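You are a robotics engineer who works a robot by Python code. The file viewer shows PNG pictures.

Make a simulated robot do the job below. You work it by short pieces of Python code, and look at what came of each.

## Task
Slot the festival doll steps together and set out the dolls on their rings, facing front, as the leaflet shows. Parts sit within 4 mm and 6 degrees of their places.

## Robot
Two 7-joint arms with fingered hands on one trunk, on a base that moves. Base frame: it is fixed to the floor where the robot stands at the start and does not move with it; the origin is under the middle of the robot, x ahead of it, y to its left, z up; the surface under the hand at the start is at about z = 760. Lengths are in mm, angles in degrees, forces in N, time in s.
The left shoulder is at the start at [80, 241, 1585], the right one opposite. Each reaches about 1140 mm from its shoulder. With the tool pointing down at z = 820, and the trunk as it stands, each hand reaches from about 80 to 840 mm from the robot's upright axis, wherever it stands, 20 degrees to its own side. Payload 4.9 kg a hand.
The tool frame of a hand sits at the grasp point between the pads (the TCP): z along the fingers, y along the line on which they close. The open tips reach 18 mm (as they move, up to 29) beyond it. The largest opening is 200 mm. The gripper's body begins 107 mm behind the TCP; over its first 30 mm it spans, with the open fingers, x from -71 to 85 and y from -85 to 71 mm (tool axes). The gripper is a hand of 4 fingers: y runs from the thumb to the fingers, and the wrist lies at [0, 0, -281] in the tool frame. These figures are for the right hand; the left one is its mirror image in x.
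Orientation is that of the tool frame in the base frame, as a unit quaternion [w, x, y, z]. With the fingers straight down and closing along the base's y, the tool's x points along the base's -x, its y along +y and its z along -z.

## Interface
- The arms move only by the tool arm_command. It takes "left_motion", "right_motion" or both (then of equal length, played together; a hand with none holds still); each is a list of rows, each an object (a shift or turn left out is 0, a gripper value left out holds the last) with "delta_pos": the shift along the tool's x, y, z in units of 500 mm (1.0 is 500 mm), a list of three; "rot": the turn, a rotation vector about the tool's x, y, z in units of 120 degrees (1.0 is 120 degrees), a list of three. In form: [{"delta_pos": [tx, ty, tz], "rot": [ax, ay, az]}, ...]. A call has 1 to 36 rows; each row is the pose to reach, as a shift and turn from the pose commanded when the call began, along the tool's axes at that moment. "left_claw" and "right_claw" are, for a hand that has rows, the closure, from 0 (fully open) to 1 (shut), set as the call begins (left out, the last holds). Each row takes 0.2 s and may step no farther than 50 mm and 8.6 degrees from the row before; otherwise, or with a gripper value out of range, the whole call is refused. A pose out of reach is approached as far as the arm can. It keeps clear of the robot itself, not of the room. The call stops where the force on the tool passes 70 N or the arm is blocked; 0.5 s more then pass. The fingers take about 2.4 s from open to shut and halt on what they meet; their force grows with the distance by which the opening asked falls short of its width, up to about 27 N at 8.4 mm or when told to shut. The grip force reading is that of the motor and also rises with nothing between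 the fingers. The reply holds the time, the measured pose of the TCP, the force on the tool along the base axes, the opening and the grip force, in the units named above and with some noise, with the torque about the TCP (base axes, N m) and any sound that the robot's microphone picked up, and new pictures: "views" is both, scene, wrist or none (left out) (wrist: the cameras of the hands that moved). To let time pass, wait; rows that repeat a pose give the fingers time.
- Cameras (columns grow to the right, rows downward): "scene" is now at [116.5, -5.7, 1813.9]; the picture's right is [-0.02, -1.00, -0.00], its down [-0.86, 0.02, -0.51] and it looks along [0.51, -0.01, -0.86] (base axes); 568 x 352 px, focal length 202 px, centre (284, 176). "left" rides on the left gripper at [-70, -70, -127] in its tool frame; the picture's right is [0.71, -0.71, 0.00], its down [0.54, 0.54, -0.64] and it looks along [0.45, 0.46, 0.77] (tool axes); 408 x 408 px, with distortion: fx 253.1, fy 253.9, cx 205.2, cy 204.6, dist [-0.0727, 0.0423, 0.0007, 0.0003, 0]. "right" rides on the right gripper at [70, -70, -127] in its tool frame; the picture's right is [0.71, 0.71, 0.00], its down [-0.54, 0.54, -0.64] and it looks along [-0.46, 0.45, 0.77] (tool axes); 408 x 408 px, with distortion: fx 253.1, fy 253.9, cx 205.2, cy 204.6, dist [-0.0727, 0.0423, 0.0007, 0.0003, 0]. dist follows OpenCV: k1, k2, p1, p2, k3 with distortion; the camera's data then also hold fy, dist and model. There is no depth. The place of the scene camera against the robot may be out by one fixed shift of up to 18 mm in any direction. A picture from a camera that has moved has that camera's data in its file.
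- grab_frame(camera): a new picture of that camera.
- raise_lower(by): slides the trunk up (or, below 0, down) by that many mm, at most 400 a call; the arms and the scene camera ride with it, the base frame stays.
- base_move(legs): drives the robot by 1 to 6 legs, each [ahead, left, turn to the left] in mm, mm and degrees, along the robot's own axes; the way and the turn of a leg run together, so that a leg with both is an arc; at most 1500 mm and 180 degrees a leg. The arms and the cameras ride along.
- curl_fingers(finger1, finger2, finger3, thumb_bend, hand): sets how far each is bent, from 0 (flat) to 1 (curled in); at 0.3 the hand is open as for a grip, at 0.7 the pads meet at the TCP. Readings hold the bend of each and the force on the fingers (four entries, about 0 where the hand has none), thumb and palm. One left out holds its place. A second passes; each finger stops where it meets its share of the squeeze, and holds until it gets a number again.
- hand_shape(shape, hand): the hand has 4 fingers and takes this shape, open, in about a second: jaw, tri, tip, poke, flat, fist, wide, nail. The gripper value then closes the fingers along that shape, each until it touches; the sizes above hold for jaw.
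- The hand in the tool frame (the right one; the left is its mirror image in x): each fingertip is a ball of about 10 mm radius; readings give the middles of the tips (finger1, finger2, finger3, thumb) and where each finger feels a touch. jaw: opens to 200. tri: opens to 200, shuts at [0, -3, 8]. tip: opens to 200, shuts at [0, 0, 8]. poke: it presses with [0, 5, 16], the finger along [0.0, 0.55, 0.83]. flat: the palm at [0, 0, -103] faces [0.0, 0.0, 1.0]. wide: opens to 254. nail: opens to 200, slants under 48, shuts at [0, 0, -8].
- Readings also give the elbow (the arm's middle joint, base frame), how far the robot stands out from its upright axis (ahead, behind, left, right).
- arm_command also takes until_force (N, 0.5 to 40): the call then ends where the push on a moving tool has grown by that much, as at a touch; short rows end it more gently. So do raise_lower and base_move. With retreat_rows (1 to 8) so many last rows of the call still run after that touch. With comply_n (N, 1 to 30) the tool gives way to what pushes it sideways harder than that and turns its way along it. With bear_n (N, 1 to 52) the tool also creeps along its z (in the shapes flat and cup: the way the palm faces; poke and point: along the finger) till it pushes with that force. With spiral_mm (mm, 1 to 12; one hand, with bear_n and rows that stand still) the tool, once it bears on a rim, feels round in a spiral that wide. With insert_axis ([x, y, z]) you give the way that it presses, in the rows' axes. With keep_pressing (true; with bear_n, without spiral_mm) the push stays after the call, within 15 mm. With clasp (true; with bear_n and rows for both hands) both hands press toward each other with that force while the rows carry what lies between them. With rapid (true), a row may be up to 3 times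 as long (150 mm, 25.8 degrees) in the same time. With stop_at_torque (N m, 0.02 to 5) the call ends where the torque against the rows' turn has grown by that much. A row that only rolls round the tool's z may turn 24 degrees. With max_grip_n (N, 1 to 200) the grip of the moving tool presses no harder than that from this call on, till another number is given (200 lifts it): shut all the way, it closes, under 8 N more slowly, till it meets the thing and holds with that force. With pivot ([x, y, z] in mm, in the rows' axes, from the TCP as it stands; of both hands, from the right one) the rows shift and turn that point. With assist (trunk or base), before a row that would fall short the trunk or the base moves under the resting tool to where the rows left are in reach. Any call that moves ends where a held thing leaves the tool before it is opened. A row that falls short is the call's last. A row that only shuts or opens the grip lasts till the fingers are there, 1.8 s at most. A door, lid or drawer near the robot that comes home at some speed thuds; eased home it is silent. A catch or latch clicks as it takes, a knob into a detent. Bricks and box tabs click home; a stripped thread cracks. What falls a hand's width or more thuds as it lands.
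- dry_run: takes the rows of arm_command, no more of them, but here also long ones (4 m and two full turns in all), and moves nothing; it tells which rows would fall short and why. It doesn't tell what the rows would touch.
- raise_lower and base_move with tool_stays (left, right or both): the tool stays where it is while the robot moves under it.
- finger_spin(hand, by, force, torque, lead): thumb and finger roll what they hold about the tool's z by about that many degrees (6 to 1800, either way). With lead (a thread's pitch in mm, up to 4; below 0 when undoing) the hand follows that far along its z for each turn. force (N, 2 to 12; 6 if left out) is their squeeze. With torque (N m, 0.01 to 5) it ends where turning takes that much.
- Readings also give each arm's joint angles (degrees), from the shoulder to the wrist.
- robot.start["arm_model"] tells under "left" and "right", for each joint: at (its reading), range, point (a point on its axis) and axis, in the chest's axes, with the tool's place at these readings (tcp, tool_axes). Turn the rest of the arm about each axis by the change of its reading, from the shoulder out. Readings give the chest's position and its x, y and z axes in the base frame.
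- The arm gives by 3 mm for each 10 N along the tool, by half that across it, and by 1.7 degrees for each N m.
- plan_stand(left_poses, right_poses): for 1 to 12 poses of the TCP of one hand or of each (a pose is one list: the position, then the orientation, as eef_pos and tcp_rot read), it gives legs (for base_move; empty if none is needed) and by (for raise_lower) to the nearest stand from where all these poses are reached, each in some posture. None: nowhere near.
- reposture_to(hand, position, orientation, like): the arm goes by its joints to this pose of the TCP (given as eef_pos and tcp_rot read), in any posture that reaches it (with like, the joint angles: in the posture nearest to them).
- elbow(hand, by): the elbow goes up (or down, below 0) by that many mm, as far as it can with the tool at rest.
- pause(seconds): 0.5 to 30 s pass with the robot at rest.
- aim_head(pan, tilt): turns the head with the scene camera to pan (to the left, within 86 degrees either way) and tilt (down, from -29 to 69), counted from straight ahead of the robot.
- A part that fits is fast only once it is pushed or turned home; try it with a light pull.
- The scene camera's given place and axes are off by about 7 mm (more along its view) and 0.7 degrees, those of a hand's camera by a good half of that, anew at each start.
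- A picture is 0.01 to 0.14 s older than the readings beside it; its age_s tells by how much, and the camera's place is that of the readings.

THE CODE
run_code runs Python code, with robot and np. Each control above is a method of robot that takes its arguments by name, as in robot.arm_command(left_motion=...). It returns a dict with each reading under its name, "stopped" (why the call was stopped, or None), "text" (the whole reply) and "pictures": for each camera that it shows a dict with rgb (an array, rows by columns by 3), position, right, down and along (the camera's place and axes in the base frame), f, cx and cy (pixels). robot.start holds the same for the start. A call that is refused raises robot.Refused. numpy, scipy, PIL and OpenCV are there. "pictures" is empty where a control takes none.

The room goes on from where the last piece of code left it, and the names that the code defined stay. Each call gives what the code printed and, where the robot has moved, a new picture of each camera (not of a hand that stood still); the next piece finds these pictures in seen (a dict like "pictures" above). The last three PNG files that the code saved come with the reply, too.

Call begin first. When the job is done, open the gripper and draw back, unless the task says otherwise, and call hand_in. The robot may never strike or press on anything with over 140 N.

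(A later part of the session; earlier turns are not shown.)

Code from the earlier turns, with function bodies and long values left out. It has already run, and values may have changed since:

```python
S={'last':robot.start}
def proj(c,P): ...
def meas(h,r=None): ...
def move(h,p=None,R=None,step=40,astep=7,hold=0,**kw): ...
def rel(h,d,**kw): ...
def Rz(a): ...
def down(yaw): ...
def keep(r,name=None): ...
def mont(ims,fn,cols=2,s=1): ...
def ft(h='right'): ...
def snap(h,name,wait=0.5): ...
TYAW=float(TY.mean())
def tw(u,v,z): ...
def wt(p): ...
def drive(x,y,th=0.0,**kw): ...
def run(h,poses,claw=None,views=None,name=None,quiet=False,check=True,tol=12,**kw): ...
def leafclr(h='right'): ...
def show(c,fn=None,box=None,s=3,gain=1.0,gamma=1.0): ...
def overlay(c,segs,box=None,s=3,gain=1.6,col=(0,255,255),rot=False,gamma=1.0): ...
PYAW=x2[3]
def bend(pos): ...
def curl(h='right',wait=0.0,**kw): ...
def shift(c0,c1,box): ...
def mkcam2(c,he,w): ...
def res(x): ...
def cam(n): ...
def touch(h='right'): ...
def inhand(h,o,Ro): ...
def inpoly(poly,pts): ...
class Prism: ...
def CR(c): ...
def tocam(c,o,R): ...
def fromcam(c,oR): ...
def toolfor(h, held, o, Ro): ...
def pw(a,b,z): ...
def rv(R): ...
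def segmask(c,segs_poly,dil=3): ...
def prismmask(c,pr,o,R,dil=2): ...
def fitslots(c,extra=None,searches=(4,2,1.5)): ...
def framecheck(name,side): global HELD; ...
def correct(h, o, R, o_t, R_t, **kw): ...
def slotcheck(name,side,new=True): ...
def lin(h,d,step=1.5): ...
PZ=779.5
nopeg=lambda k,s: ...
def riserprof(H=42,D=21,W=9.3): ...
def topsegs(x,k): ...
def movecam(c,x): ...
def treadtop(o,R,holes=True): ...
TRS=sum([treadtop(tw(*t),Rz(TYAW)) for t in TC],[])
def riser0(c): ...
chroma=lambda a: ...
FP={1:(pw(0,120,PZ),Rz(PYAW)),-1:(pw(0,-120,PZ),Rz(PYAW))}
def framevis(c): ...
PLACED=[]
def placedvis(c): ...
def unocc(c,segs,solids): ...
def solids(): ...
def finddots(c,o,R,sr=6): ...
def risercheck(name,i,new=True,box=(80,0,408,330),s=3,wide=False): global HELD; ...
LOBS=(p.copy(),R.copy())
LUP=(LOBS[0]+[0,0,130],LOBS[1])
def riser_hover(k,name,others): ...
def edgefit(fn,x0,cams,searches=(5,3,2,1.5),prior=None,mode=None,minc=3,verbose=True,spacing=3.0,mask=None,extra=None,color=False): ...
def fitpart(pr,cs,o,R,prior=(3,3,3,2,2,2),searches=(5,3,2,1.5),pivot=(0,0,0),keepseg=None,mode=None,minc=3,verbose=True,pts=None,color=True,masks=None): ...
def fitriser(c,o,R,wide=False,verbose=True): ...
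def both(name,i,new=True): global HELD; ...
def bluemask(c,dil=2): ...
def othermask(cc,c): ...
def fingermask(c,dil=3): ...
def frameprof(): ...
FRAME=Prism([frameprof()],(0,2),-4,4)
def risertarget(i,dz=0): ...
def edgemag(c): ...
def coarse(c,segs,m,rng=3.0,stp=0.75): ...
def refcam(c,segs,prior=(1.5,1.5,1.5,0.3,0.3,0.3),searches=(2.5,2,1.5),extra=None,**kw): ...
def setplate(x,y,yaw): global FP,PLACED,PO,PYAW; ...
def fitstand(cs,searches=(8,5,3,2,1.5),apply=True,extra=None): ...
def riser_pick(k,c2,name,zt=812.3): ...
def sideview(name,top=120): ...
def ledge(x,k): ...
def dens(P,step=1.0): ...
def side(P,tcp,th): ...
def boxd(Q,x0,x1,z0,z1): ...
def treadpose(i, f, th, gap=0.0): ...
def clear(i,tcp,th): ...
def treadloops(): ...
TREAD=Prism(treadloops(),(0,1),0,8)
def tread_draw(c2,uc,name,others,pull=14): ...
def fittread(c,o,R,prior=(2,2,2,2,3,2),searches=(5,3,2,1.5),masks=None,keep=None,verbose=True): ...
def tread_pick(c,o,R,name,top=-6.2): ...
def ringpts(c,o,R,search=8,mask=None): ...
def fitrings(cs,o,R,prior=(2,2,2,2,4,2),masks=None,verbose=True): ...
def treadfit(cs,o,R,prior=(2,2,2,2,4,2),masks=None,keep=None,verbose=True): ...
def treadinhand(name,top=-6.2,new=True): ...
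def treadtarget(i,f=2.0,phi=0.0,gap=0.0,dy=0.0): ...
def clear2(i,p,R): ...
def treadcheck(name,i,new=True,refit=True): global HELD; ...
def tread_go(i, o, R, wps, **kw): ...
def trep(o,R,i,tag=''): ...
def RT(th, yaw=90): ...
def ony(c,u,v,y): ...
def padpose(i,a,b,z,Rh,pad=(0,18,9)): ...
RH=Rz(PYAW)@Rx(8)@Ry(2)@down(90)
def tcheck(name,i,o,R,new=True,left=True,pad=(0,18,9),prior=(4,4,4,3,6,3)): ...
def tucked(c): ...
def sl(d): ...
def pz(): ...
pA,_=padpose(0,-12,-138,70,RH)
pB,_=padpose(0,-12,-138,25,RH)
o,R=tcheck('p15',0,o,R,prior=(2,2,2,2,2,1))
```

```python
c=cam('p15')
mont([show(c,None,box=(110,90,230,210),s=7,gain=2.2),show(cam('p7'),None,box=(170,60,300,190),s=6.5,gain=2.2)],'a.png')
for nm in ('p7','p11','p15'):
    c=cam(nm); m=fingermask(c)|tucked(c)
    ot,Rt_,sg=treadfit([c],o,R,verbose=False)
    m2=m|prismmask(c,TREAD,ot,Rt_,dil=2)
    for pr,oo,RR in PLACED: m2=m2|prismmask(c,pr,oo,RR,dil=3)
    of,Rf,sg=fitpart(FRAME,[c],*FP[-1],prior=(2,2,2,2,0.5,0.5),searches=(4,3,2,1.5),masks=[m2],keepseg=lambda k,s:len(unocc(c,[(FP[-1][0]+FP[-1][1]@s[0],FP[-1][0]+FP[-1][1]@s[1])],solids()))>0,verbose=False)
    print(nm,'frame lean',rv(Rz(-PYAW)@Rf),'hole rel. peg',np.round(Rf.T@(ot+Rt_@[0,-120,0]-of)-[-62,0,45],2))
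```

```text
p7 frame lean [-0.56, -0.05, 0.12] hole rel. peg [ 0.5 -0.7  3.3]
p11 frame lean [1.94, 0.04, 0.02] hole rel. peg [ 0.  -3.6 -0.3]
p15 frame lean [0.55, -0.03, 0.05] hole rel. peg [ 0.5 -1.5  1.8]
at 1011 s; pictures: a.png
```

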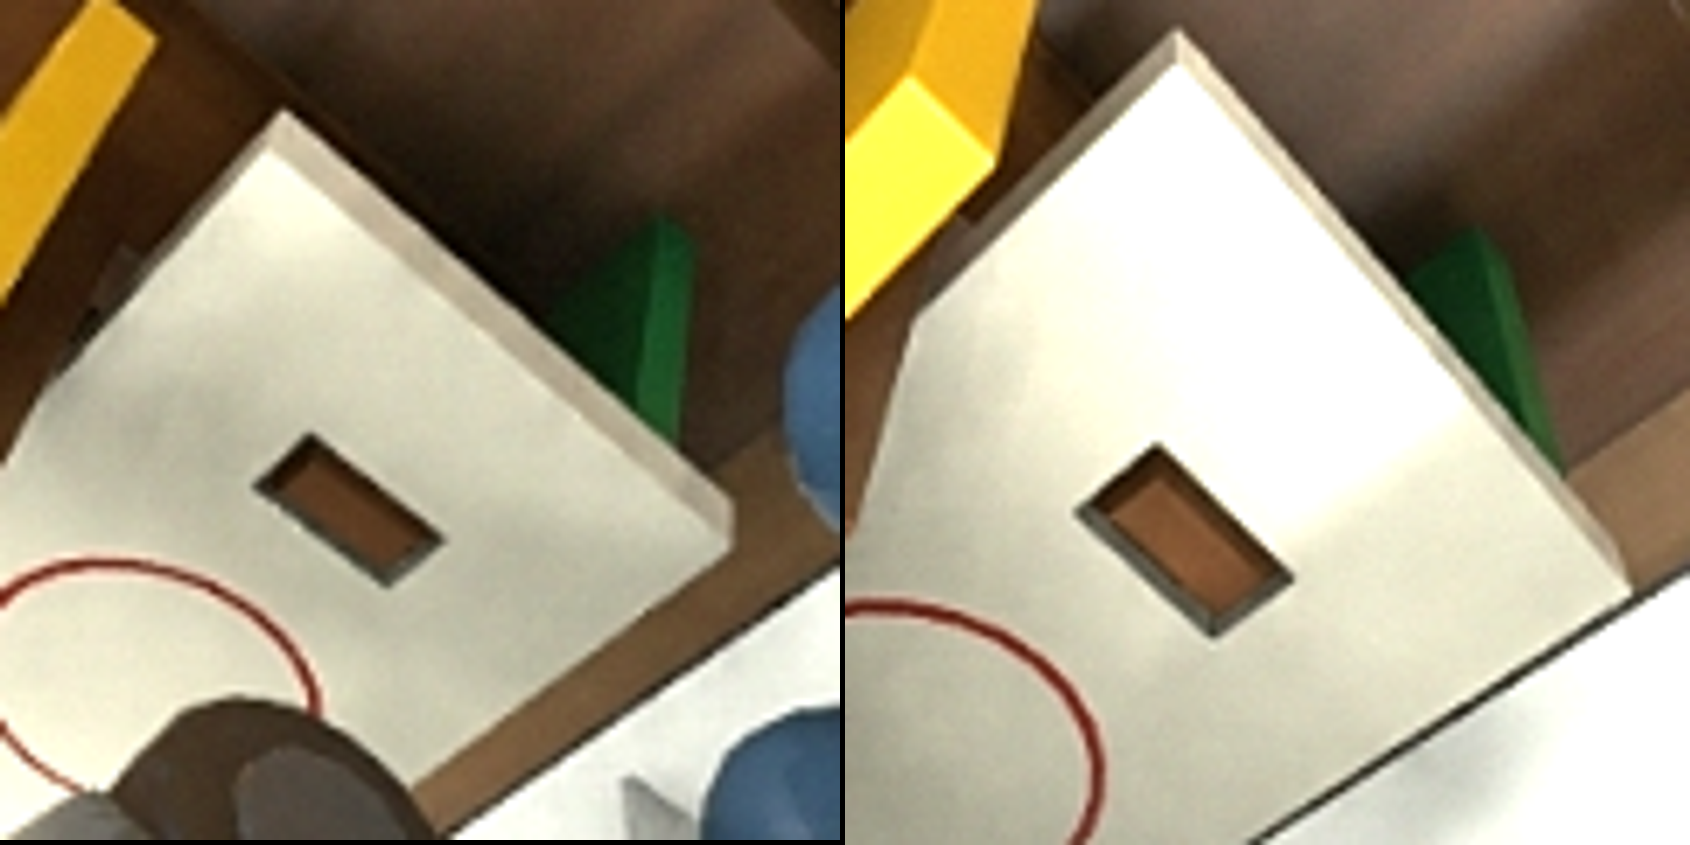

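```python
run('right',lin('right',sl((2,-5,-18.5)),3),until_force=2)
run('right',lin('right',sl((5,0,0)),1.0),until_force=2,quiet=True); r=pz()
for k in range(8):
    run('right',lin('right',sl((0.8,0,0)),1.0),quiet=True); r=pz()
    if r['right_mean force'][0]<-2.2: break
o,R=tcheck('p16',0,o,R,prior=(2,2,2,2,2,1))
```

```text
right t=1013.1 p=[690.2 512.4 840.5] err=[-0.1  1.3  1.2] aerr=[0.  0.3 0.1] F=[-0.2, -0.3, 0.4] T=[0.0, -0.02, 0.04] w=60.4 ff=0.0 stop=None
[694.6, 511.3, 840.5] [0.24, -0.04, 0.17] [0.1, 0.0, 0.0, 0.0, 0.0, 0.0] [-139.7, -0.1, -10.7]
[696.7, 511.3, 839.5] [0.55, 0.22, 0.12] [0.0, 0.0, 0.1, 0.0, 0.0, 0.0] [-139.7, -0.1, -10.7]
[698.0, 513.2, 839.4] [-0.08, 0.07, -0.06] [0.1, 0.0, 0.0, 0.0, 0.0, 0.0] [-139.7, -0.1, -10.7]
[697.2, 511.8, 840.4] [0.11, 0.24, 0.17] [0.0, 0.1, 0.0, 0.0, 0.1, 0.0] [-139.7, -0.1, -10.7]
[697.1, 511.8, 840.4] [0.14, -0.2, -0.21] [0.0, 0.1, 0.0, 0.0, 0.1, 0.0] [-139.7, -0.1, -10.7]
[698.7, 512.4, 838.9] [-0.24, 0.09, 0.03] [0.0, 0.1, 0.1, 0.0, 0.0, 0.0] [-139.7, -0.1, -10.7]
[699.9, 511.1, 840.2] [-1.05, 0.0, -0.17] [0.0, 2.1, 0.0, 0.0, 0.1, 0.0] [-139.7, -0.1, -10.7]
[700.8, 511.9, 839.0] [-2.86, -0.39, 0.98] [0.0, 3.9, 0.1, 0.0, 0.0, 0.0] [-139.7, -0.1, -10.7]
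Traceback (most recent call last):
  File "code118", line 37, in treadfit
    o,R=fitrings(cs,o,R,prior,masks,verbose)
        ~~~~~~~~^^^^^^^^^^^^^^^^^^^^^^^^^^^^
  File "code118", line 33, in fitrings
    x=least_squares(lambda x:np.r_[e_(x),x/np.array(prior)],x,loss='soft_l1').x; x=least_squares(res,x).x
      ~~~~~~~~~~~~~^^^^^^^^^^^^^^^^^^^^^^^^^^^^^^^^^^^^^^^^^^^^^^^^^^^^^^^^^^
  File "code118", line 33, in <lambda>
    x=least_squares(lambda x:np.r_[e_(x),x/np.array(prior)],x,loss='soft_l1').x; x=least_squares(res,x).x
                                   ~~^^^
  File "code118", line 30, in e_
    oo,Rr=pose(x); a=(O-oo)@Rr; d=Dr@Rr; Q=a+d*((8-a[:,2])/d[:,2])[:,None]; return np.hypot(Q[:,0],Q[:,1]-Y)-18.7
                      ~^~~
ValueError: operands could not be broadcast together with shapes (0,) (3,)
at 1023 s; pictures: scene, right
```

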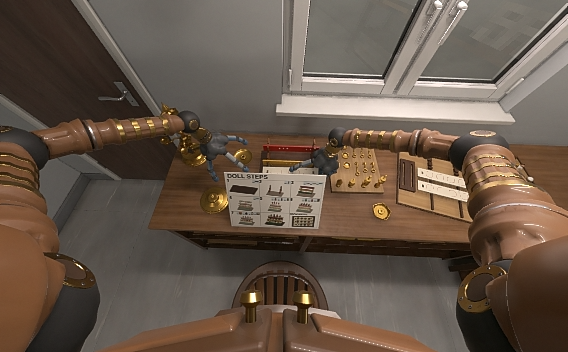

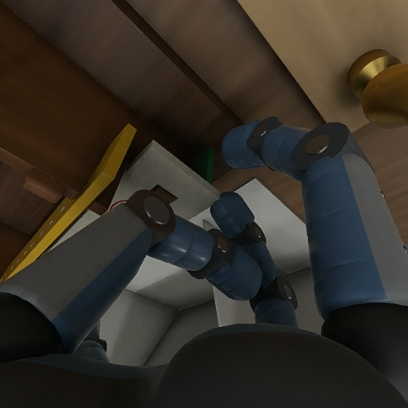

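```python
cl=cam(snap('left','p16l'))
def lend(c,i=0,s=8):
    u,v=proj(c,pw(-93+62*i+31,135,PZ+45*(i+1)))[0]; return show(c,None,box=(int(u-45),int(v-30),int(u+45),int(v+40)),s=s,gain=2.0).rotate(180)
mont([lend(cam('p15l')),lend(cl)],'a.png'); print(S['last']['right_mean force'])
```

```text
[-3.01, 0.2, -0.03]
at 1024 s; pictures: scene, a.png
```

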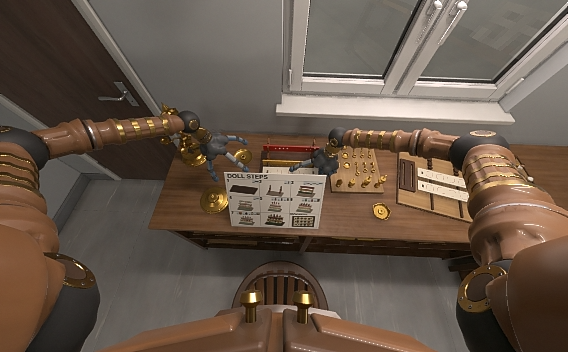

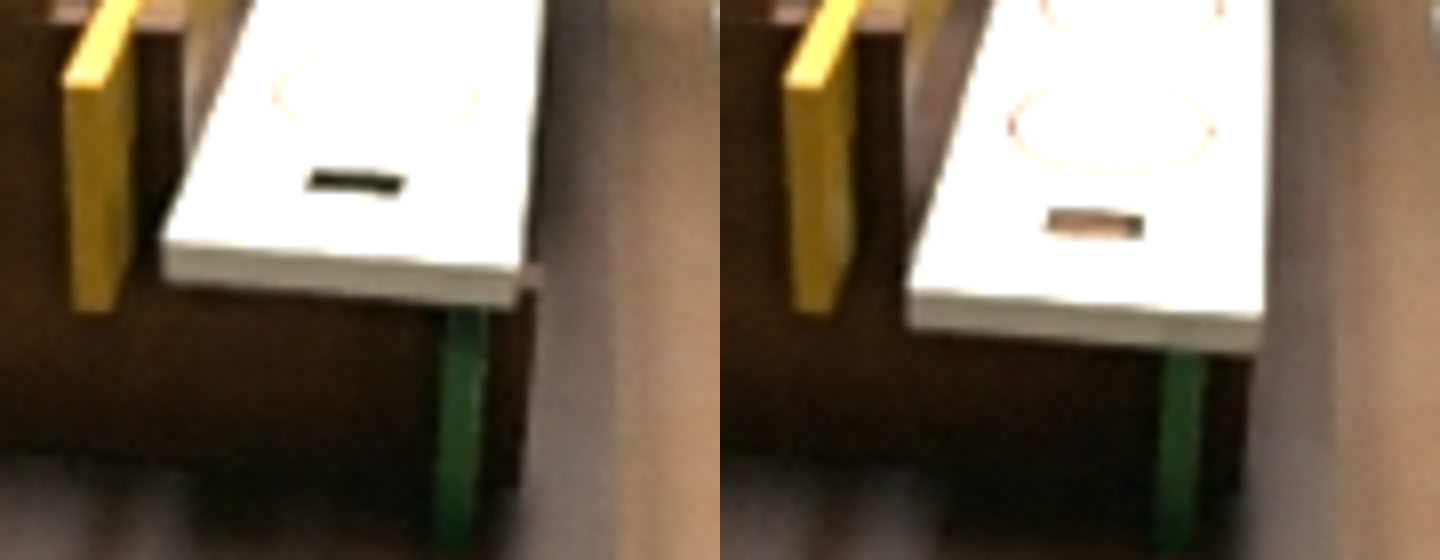

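```python
run('right',lin('right',sl((-6,0,0)),2),quiet=True)
run('right',lin('right',sl((0,0,70)),8),until_force=3)
move('right',pw(-55,-5,PZ+45+135),RT(0),step=12,until_force=3)
curl(finger1=0,finger2=bend(46),finger3=0,thumb_bend=bend(39),wait=1.0)
c=cam(snap('right','q1')); cl=cam(snap('left','q1l'))
ot,Rt_=treadtarget(0)
x=fitstand([c,cl],searches=(4,3,2,1.5),extra=[prismmask(c,TREAD,ot,Rt_,dil=4),prismmask(cl,TREAD,ot,Rt_,dil=4)|othermask(cl,c)])
o,R=tcheck('q1',0,*treadtarget(0),new=False,prior=(2,2,2,2,2,1))
```

```text
right t=1028.5 p=[694.9 512.  908.9] err=[ 0.   0.9 -0.4] aerr=[-0.3  0.1  0.2] F=[0.0, 1.0, -0.1] T=[0.0, 0.01, 0.06] w=60.4 ff=0.0 stop=None
right t=1035.0 p=[723.3 651.  958.4] err=[ 1.5  1.  -1.1] aerr=[0.  0.3 0.4] F=[0.5, 0.1, 0.0] T=[-0.02, -0.03, 0.0] w=60.2 ff=0.0 stop=None
fingers w=125.6 bend=[0.13, 0.55, 0.0, 0.58] tips=[[134.3, -0.7, -6.3], [0.0, 47.1, 8.0], [-139.7, -0.1, -10.7], [0.1, -40.5, 8.0]] ff=[0.0, 0.0, 0.0, 0.1, 0.0, 0.0]
fit [0.13, -2.14, -0.06] n 532 med 0.26 per view [290, 242]
plate [777.  652.2   0. ] -0.8145132892633627
cam right [ 0.   0.  -1.2] [-0.37, -1.25, -1.39, 0.02, -0.22, -0.14]
right: front R [2.5, -119.7, -0.9] L [0.6, 120.3, -0.9] rear R [60.5, -119.3, -0.3] L [58.6, 120.7, -0.3] turn [-0.0, -0.63, 0.45]
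pad [ 20.8  -3.6 123.5] in tread [ -8.4  -4.  124.3]
cam left [0. 0. 0.] [0.5, -1.3, -0.83, 0.01, -0.2, -0.02]
[0.04, -0.37, -0.05] [0.0, 0.0, 0.0, 0.0, 0.0, 0.1]
at 1038 s; pictures: scene, right, a.png
```

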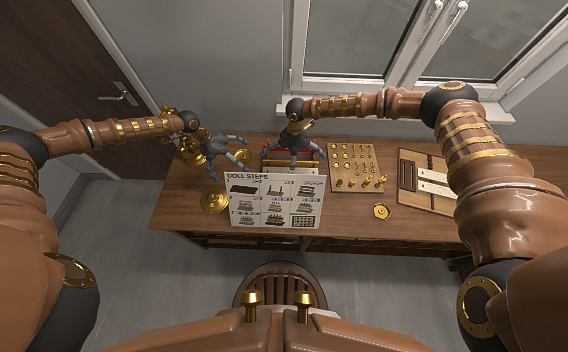

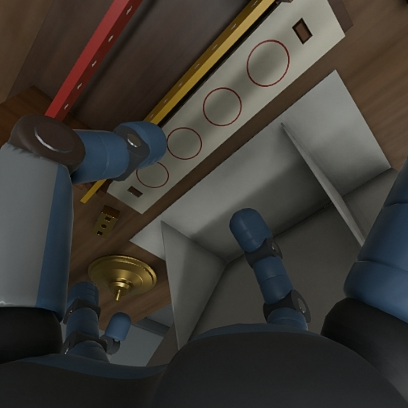

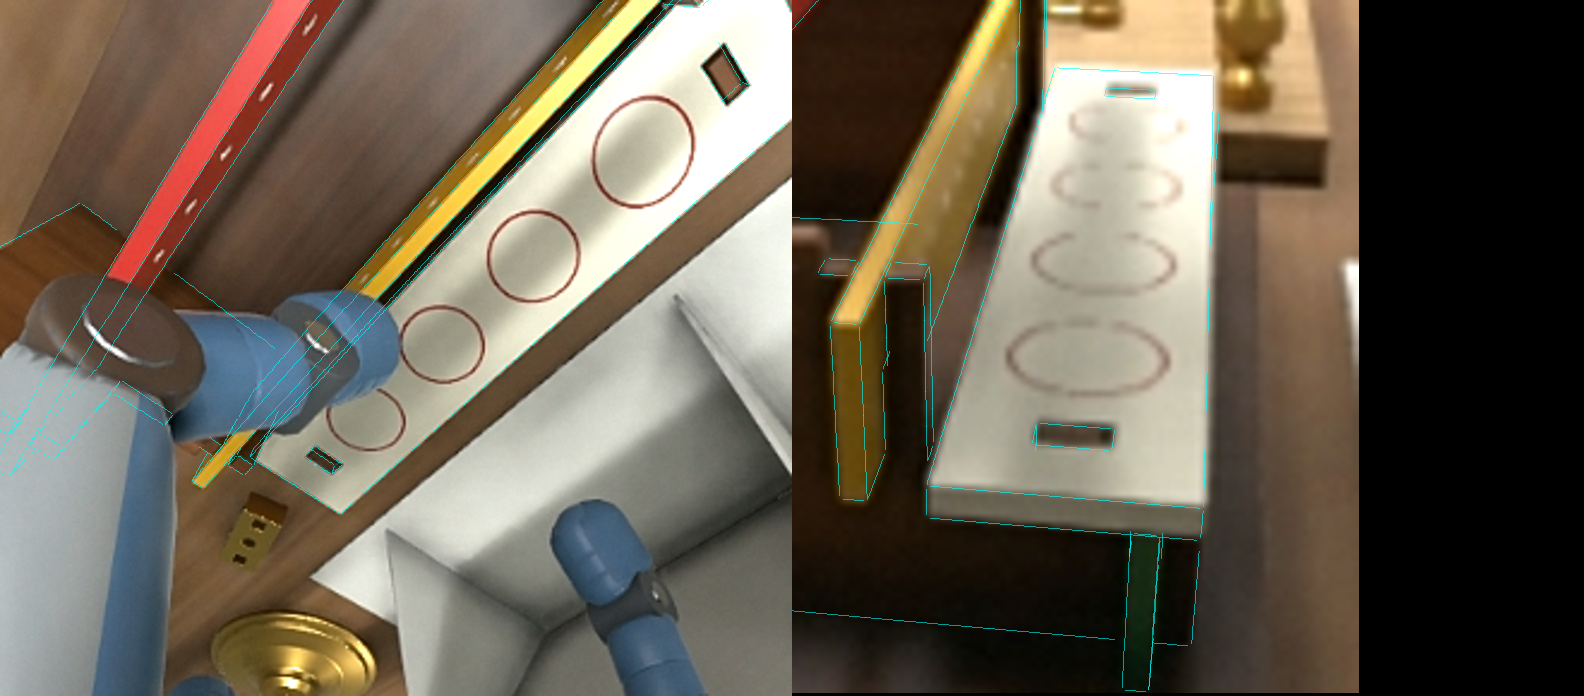

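```python
PLACED.append((TREAD,*treadtarget(0)))
print(len(TRS),LUP,LOBS[0],[np.round(wt(s[0]),1).tolist() for s in TRS[::9]])
```

```text
54 (array([ 717.6,  949.6, 1056.1]), array([[ 0.8, -0.6,  0. ],
       [-0.6, -0.8, -0.3],
       [ 0.2,  0.2, -0.9]])) [717.6 949.6 926.1] [[56.1, -142.3, 785.8], [114.1, -142.3, 785.8], [-29.2, -142.1, 785.8], [28.8, -142.1, 785.8], [-114.4, -142.0, 785.7], [-56.4, -142.0, 785.7]]
at 1038 s; pictures: none, as the robot has not moved
```

```python
move('left',*LUP,quiet=True)
move('right',[770,650,1020],down(90),quiet=True)
drive(50,60)
print(meas('right')[0],tw(-0.2,0,825),ft('right'),S['last']['right_joint angles'])
```

```text
base [52.2, 51.0, 0.5] None L [ 714.1  314.9 1058.7] R [ 765.7   16.8 1017.2]
[ 765.7   16.8 1017.2] [ 642.9 -171.2  825. ] fingers w=131.6 bend=[0.02, 0.55, 0.0, 0.58] tips=[[139.9, -0.3, -10.3], [0.0, 47.1, 8.0], [-139.7, -0.1, -10.7], [0.1, -40.5, 8.0]] ff=[0.0, 0.0, 0.0, 0.0, 0.1, 0.1] [22.4, 82.8, -109.3, 84.4, 84.5, -70.2, -115.8]
at 1045 s; pictures: scene, right, left
```

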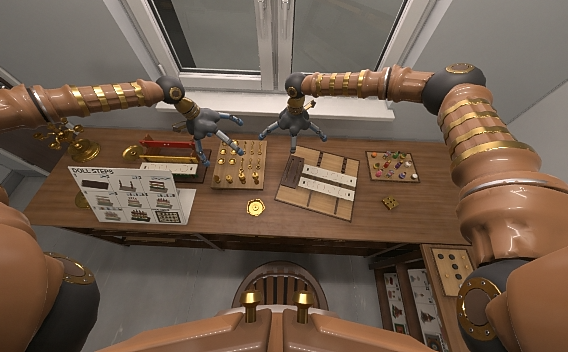

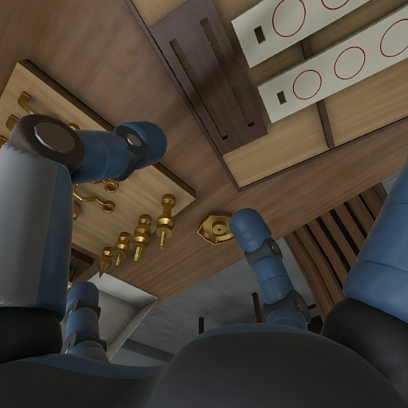

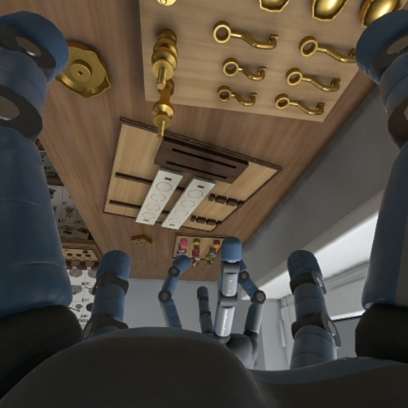

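```python
uc=-0.2
move('right',tw(uc,0,1000),down(TYAW+90),quiet=True)
move('right',tw(uc,0,825),down(TYAW+90),step=25,until_force=4) if False else move('right',tw(uc,0,825),down(TYAW+90),step=25)
keep(robot.pause(seconds=0.5))
c=cam(snap('right','m1')); c2=refcam(c,TRS[:36])
overlay(c2,TRS[:36],s=2.2,gain=1.5).save('a.png'); print(wt(c2['tcp'][0]),ft('right'))
```

```text
right t=1048.9 p=[ 642.4 -169.5  825.1] err=[-0.5  1.7  0.1] aerr=[0.1 0.1 0.1] F=[-0.4, -0.5, 0.4] T=[-0.01, 0.0, 0.0] w=131.6 ff=0.0 stop=None
cam right [-0.8  0.8  0. ] [-1.2, 0.66, 0.06, -0.22, -0.26, 0.14]
[ -1.5   1.5 825.6] fingers w=131.6 bend=[0.02, 0.55, 0.0, 0.58] tips=[[139.9, -0.3, -10.3], [0.0, 47.1, 8.0], [-139.7, -0.1, -10.7], [0.1, -40.5, 8.0]] ff=[0.0, 0.0, 0.0, 0.1, 0.1, 0.0]
at 1050 s; pictures: scene, right, a.png
```

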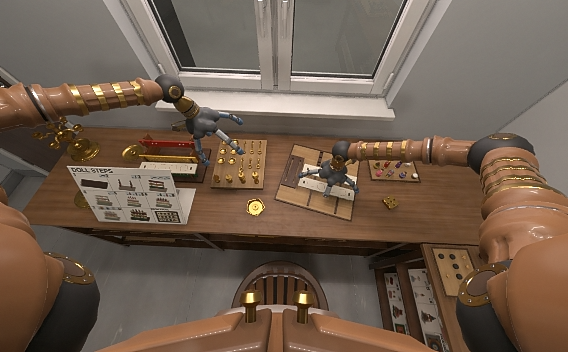

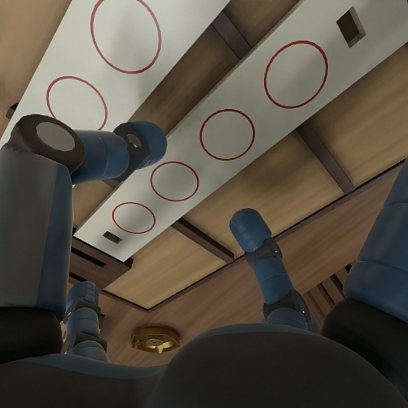

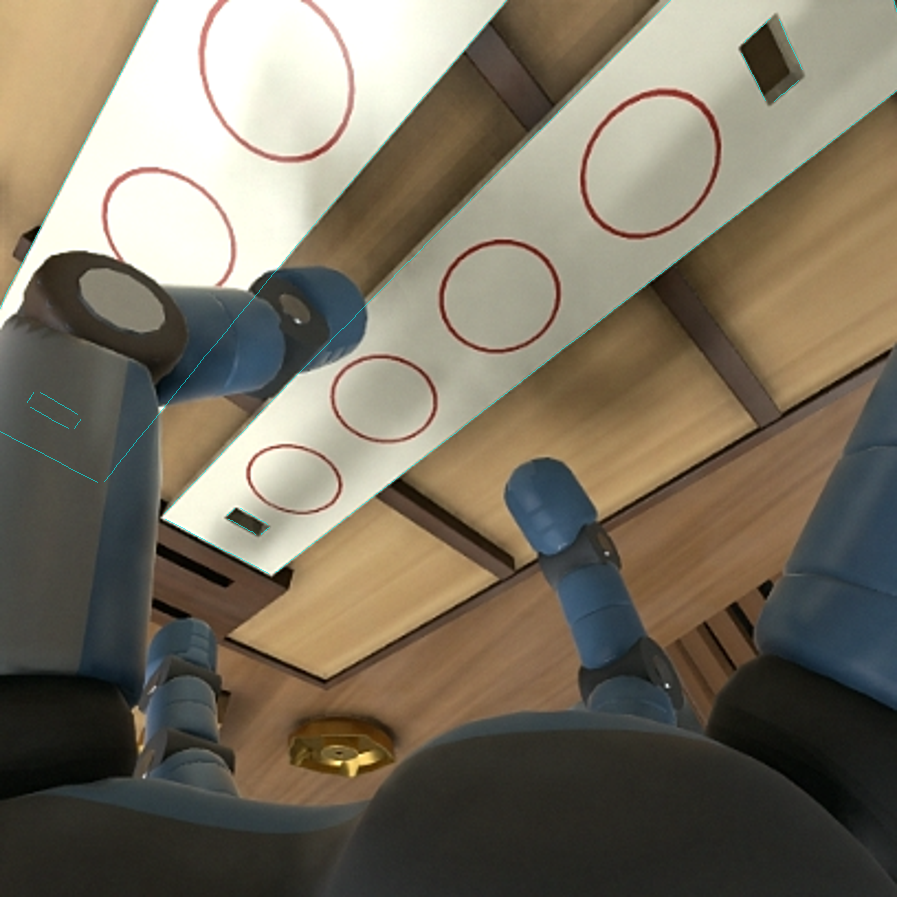

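```python
c,o,R=tread_draw(c2,uc,'m2',None,pull=14)
```

```text
right t=1054.2 p=[ 641.9 -171.7  799. ] err=[0.1 0.7 0.1] aerr=[ 0.1 -0.2  0. ] F=[-0.2, -0.6, -0.7] T=[0.01, 0.0, -0.01] w=131.6 ff=0.1 stop=None
right t=1057.6 p=[ 626.  -166.4  801.7] err=[0.5 1.5 2.8] aerr=[-0.  -0.2  0. ] F=[0.7, 0.0, 1.1] T=[0.0, 0.01, -0.02] w=132.9 ff=0.0 stop=stopped in row 12 (right hand): the force on the tool changed by as much as was asked; the commanded pose now lies on the row's line, as far along as the tool got
fit [3.65, -0.59, -0.01, 0.05, -0.01, 0.11] n 311 med 0.08 per view [311]
tread in tool axes [3.43, 0.24, -13.97] [0.05, -0.01, 0.11] fingers w=131.6 bend=[0.02, 0.55, 0.0, 0.58] tips=[[139.9, -0.3, -10.3], [0.0, 47.1, 8.0], [-139.7, -0.1, -10.7], [-0.3, -40.5, 7.8]] ff=[0.0, 0.1, 0.0, 0.0, 0.1, 0.0]
at 1059 s; pictures: scene, right, a.png
```

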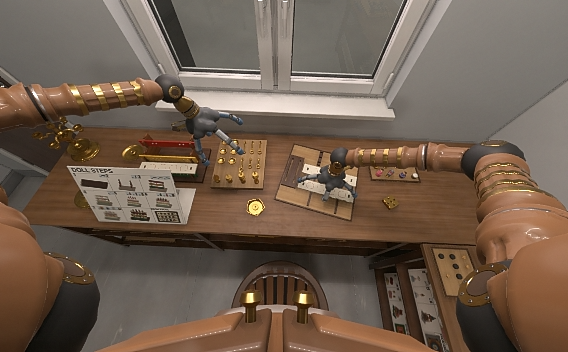

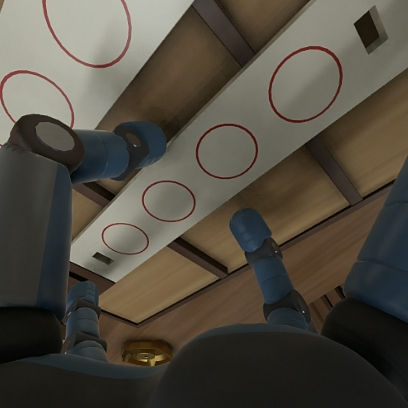

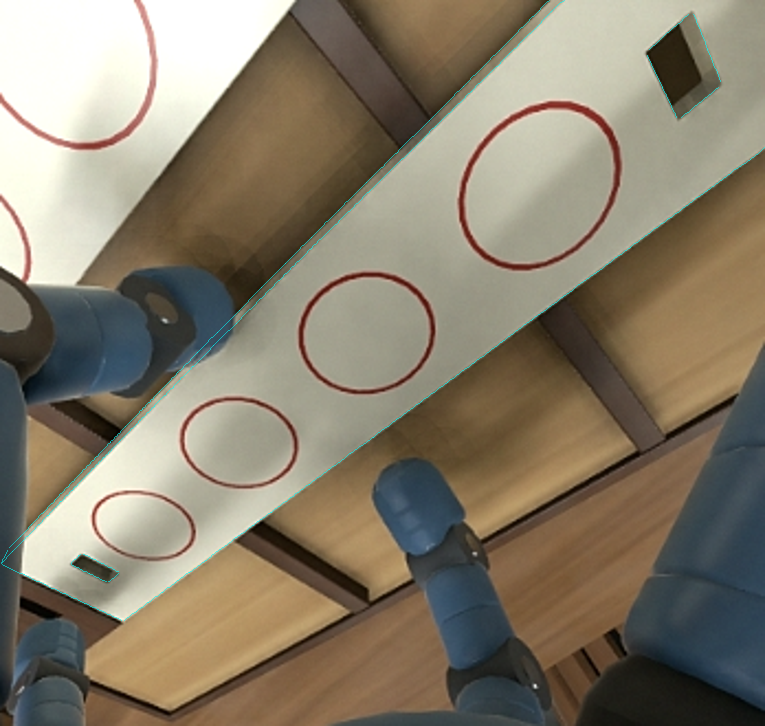

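```python
H_=tread_pick(c,o,R,'m3')
HELD=treadinhand('m3',new=False)
```

```text
move [ 3.4 -0.7 -7.8] 0.09443481348702676
right t=1061.5 p=[ 632.1 -169.1  790.9] err=[-0.6 -1.1 -3. ] aerr=[ 0.2 -0.  -0.1] F=[-0.2, 0.2, 0.6] T=[-0.05, 0.0, 0.01] w=131.5 ff=0.2 stop=None
fingers w=131.5 bend=[0.02, 0.57, 0.0, 0.58] tips=[[139.9, -0.3, -10.3], [0.5, 41.9, 7.4], [-139.7, -0.1, -10.7], [-0.3, -40.5, 7.8]] ff=[0.0, 0.0, 0.1, 0.0, 0.0, 0.0]
fingers w=131.2 bend=[0.02, 0.59, 0.0, 0.59] tips=[[139.9, -0.3, -10.3], [-0.2, 35.7, 8.1], [-139.7, -0.1, -10.7], [-0.8, -37.7, 8.0]] ff=[0.0, 1.9, 0.1, 0.0, 2.2, 0.0]
fingers w=130.3 bend=[0.02, 0.58, 0.0, 0.6] tips=[[139.9, -0.3, -10.3], [-0.3, 38.0, 11.0], [-139.7, -0.1, -10.7], [0.1, -35.2, 8.0]] ff=[0.1, 6.8, 0.0, 0.0, 5.6, 0.1]
[None, [-0.3, 30.6, 10.7], None, [-0.4, -27.2, 8.8]] [-1.03, 0.98, 2.59]
right t=1067.3 p=[ 634.1 -168.   807.9] err=[ 1.4  0.  -2. ] aerr=[-0. -0. -0.] F=[0.0, -0.3, -0.5] T=[-0.01, 0.01, -0.01] w=130.3 ff=5.5 stop=None
fit [-3.24, -3.67, -9.63, -0.77, 14.29, 1.13] n 262 med 0.13 per view [262]
in hand [-2.5, -3.63, -15.93] [-0.77, 14.29, 1.13] fingers w=130.3 bend=[0.02, 0.58, 0.0, 0.6] tips=[[139.9, -0.3, -10.3], [0.5, 37.2, 11.0], [-139.7, -0.1, -10.7], [0.1, -35.2, 8.0]] ff=[0.0, 5.8, 0.0, 0.1, 5.7, 0.1] [None, [1.2, 30.2, 11.3], None, [-0.2, -27.5, 8.7]] [-0.05, -0.02, -0.98]
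rings 96 [-0.55, -0.41, 0.37, -0.67, -2.22, 1.27] 0.03
fit [0.04, 0.03, -0.21, -0.0, -0.31, 0.0] n 308 med 0.14 per view [308]
in hand [-0.64, -0.35, -6.04] [-0.67, -2.53, 1.27] fingers w=130.3 bend=[0.02, 0.58, 0.0, 0.6] tips=[[139.9, -0.3, -10.3], [0.5, 37.2, 11.0], [-139.7, -0.1, -10.7], [0.1, -35.2, 8.0]] ff=[0.0, 5.8, 0.0, 0.1, 5.7, 0.1] [None, [1.2, 30.2, 11.3], None, [-0.2, -27.5, 8.7]] [-0.05, -0.02, -0.98]
at 1068 s; pictures: scene, right, a.png
```

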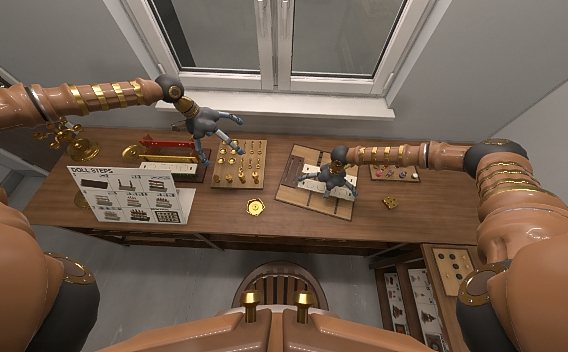

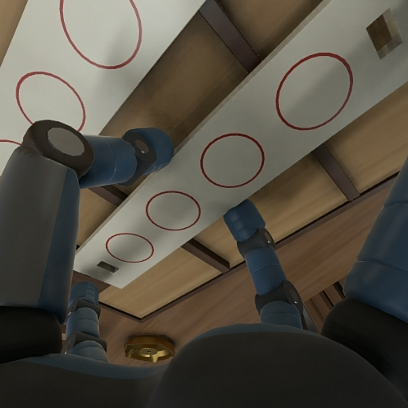

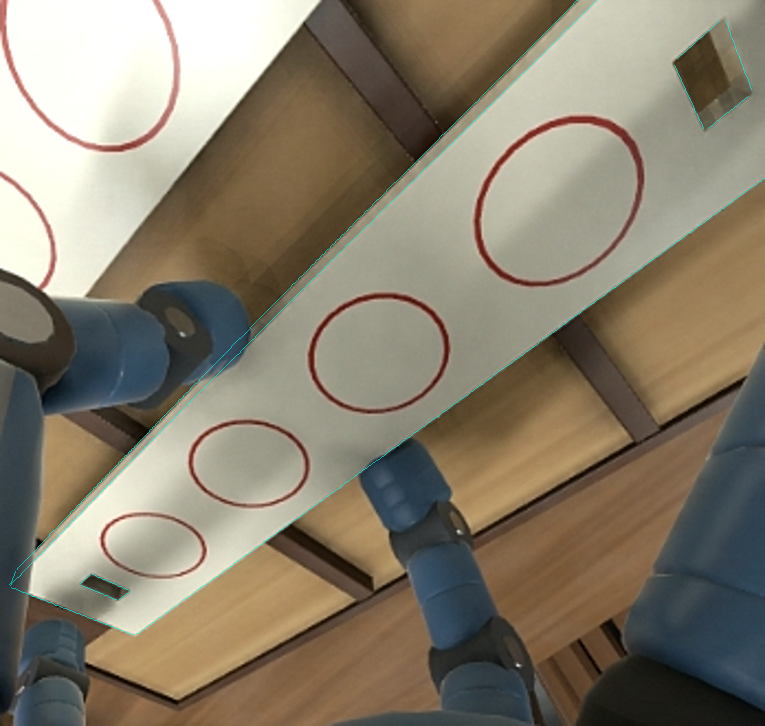

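```python
rel('right',[0,0,205],step=15,quiet=True)
move('right',[755,10,1025],down(90),step=15,astep=2)
print(ft('right'))
drive(55,700)
print(ft('right'))
HELD=treadinhand('m4')
```

```text
right t=1074.9 p=[ 757.1   10.7 1022.4] err=[ 2.1  0.7 -2.6] aerr=[ 0.3 -0.2  0. ] F=[-0.7, 0.5, -0.8] T=[0.01, 0.03, 0.01] w=130.3 ff=5.4 stop=None
fingers w=130.3 bend=[0.02, 0.58, 0.0, 0.6] tips=[[139.9, -0.3, -10.3], [1.8, 38.3, 10.6], [-139.7, -0.1, -10.7], [0.1, -35.2, 8.0]] ff=[0.0, 5.7, 0.0, 0.1, 5.7, 0.0]
base [50.8, 719.8, 1.2] None L [ 706.9  990.5 1057.7] R [ 754.9  690.  1022.8]
fingers w=130.3 bend=[0.02, 0.58, 0.0, 0.6] tips=[[139.9, -0.3, -10.3], [1.8, 38.3, 10.6], [-139.7, -0.1, -10.7], [0.1, -35.2, 8.0]] ff=[0.0, 5.8, 0.0, 0.0, 5.6, 0.0]
rings 96 [-0.73, -0.67, 0.01, -1.09, -2.38, 1.35] 0.03
fit [0.04, -0.05, -0.17, -0.03, -0.38, 0.05] n 288 med 0.12 per view [288]
in hand [-0.83, -0.66, -6.36] [-1.12, -2.76, 1.4] fingers w=130.3 bend=[0.02, 0.58, 0.0, 0.6] tips=[[139.9, -0.3, -10.3], [1.8, 38.3, 10.6], [-139.7, -0.1, -10.7], [0.1, -35.2, 8.0]] ff=[0.0, 5.7, 0.1, 0.0, 5.6, 0.0] [None, [0.5, 31.1, 10.3], None, [0.3, -27.0, 9.4]] [0.25, -0.28, -0.8]
at 1080 s; pictures: scene, right, left, a.png
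```

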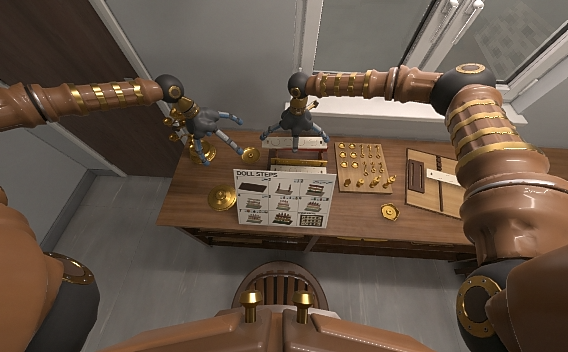

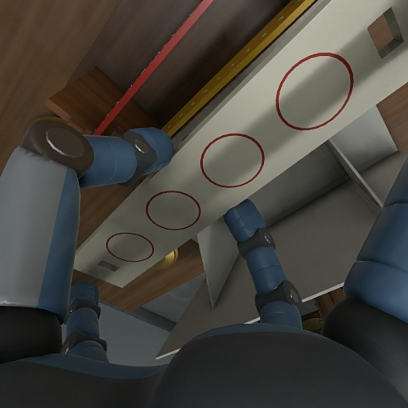

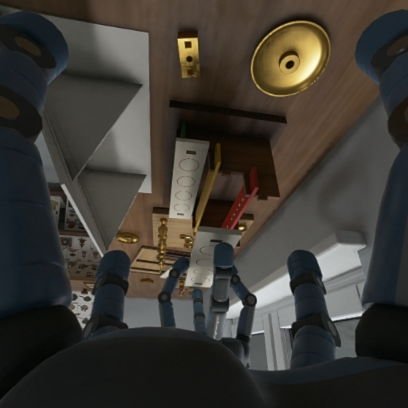

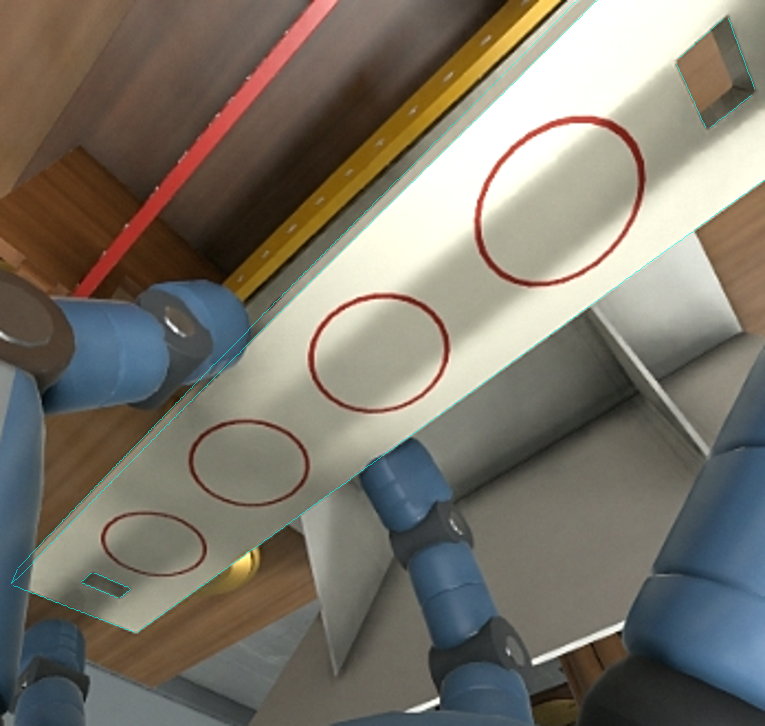

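```python
move('left',LOBS[0]+[30,0,130],LOBS[1],quiet=True); move('left',LOBS[0]+[30,0,35],LOBS[1],step=20)
for w in [(0,3,95),(-8,10,62),(-12,16,42),(-13,20,28),(-13,23,15),(-12,24,6),(-11,24,0),(-10,22,0),(-9,25,0),(-8,27,0)]:
    p,Rt=toolfor('right',HELD,*treadtarget(1,*w)); print(w,p.round(),clear2(1,p,Rt))
```

```text
left t=1083.8 p=[747.5 951.3 961.3] err=[-0.1  1.7  0.2] aerr=[ 0.  -0.1  0.3] F=[0.5, -0.3, -1.0] T=[-0.03, 0.03, -0.06] w=198.0 ff=0.1 stop=None
(0, 3, 95) [775. 653. 980.] {'th': 0.3, 'thumb': 46.3, 'leaf': 99.5}
(-8, 10, 62) [765. 653. 949.] {'th': 7.3, 'thumb': 22.5, 'leaf': 91.1}
(-12, 16, 42) [759. 653. 930.] {'th': 13.3, 'thumb': 13.1, 'leaf': 75.4}
(-13, 20, 28) [756. 653. 916.] {'th': 17.3, 'thumb': 10.4, 'leaf': 61.8}
(-13, 23, 15) [755. 653. 904.] {'th': 20.3, 'thumb': 9.7, 'leaf': 57.0}
(-12, 24, 6) [756. 653. 895.] {'th': 21.3, 'thumb': 8.0, 'leaf': 59.5}
(-11, 24, 0) [757. 653. 890.] {'th': 21.3, 'thumb': 7.0, 'leaf': 63.0}
(-10, 22, 0) [758. 653. 890.] {'th': 19.3, 'thumb': 4.4, 'leaf': 66.0}
(-9, 25, 0) [758. 653. 891.] {'th': 22.3, 'thumb': 5.8, 'leaf': 63.2}
(-8, 27, 0) [758. 653. 892.] {'th': 24.3, 'thumb': 6.4, 'leaf': 60.5}
at 1084 s; pictures: scene, left
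```

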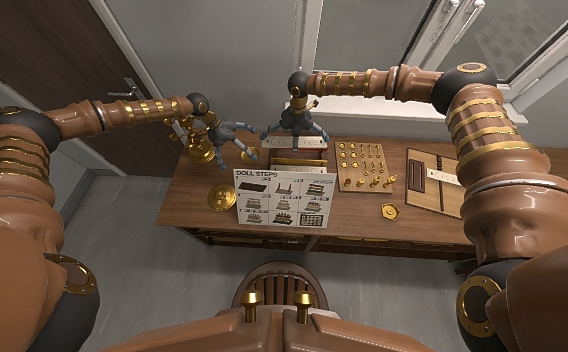

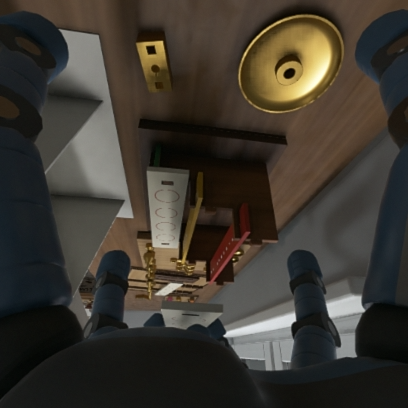

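```python
move('right',*toolfor('right',HELD,*treadtarget(1,0,3,110)),step=10,astep=1.5,quiet=True)
move('right',*toolfor('right',HELD,*treadtarget(1,-8,10,62)),step=5,astep=1,until_force=3,quiet=True)
move('right',*toolfor('right',HELD,*treadtarget(1,-12,16,42)),step=4,astep=1,until_force=3)
keep(robot.pause(seconds=0.5))
cs,o,R,ol,Rl=treadcheck('m5',1)
```

```text
right t=1090.2 p=[758.  651.4 931. ] err=[-0.8 -1.4  1.1] aerr=[-0.1 -0.1  0.1] F=[-0.5, 0.9, -0.9] T=[0.0, 0.0, 0.0] w=130.2 ff=6.3 stop=None
cam right [ 0.  -0.8 -1.2] [-0.38, -0.55, -1.8, -0.19, -0.3, -0.3]
cam left [ 0.8 -1.5 -1.2] [0.21, -3.06, -1.09, 0.1, -0.22, -0.02]
right view: front edge R [-14.0, -122.2, 38.8] L [-12.7, 117.8, 36.4] turn [-0.61, -16.25, -0.22]
left view:  front edge R [-14.0, -122.4, 39.9] L [-13.2, 117.6, 38.2] turn [-0.43, -16.18, -0.13]
[-0.12, -0.05, -0.68] [0.0, 5.7, 0.0, 0.1, 5.6, 0.0] {'th': 13.6, 'thumb': 14.6, 'leaf': 73.2}
at 1092 s; pictures: scene, right, a.png
```

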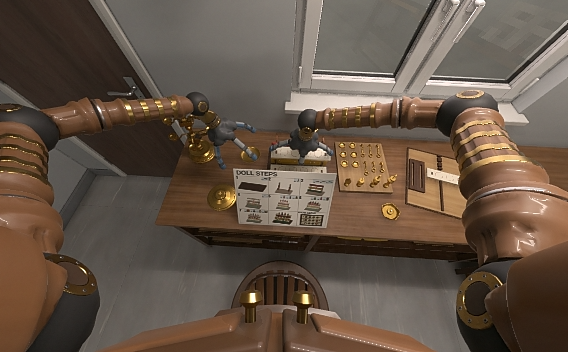

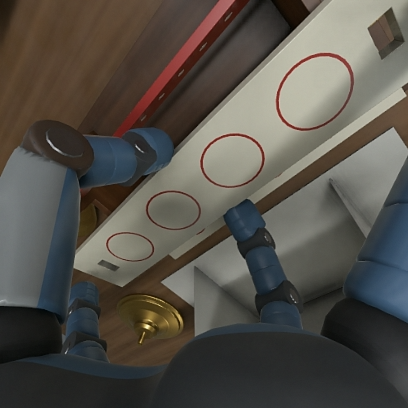

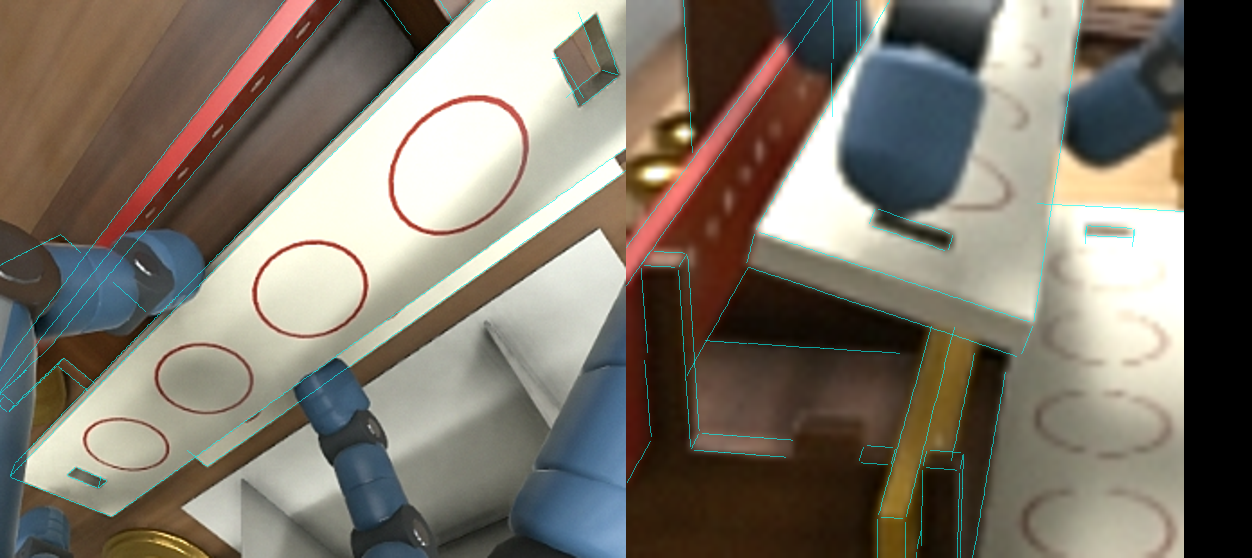

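```python
tread_go(1,o,R,[(-13,20,28),(-13,23,15),(-12,24,6)])
keep(robot.pause(seconds=0.5))
cs,o,R,ol,Rl=treadcheck('m6',1)
show(cs[0],None,box=(280,0,408,128),s=6,gain=1.8).save('b.png')
```

```text
right t=1095.3 p=[757.1 651.6 895.6] err=[ 0.4 -3.3 -0.6] aerr=[-0.1  0.   0.2] F=[0.8, 0.0, -0.6] T=[-0.01, -0.01, 0.01] w=130.2 ff=5.1 stop=None
cam right [-0.8 -1.5 -1.2] [-0.37, -1.17, -1.55, -0.06, -0.37, -0.49]
cam left [ 0.8 -0.8  0. ] [0.18, -2.77, -1.03, 0.06, -0.18, 0.02]
right view: front edge R [-11.1, -122.0, -0.4] L [-10.7, 118.0, -0.5] turn [-0.04, -24.1, -0.09]
left view:  front edge R [-10.8, -122.1, 0.4] L [-11.1, 117.9, 0.3] turn [-0.02, -23.91, 0.09]
[0.05, 0.14, -0.84] [0.0, 5.8, 0.0, 0.1, 5.6, 0.1] {'th': 21.4, 'thumb': 7.8, 'leaf': 61.0}
at 1097 s; pictures: scene, right, a.png, b.png
```

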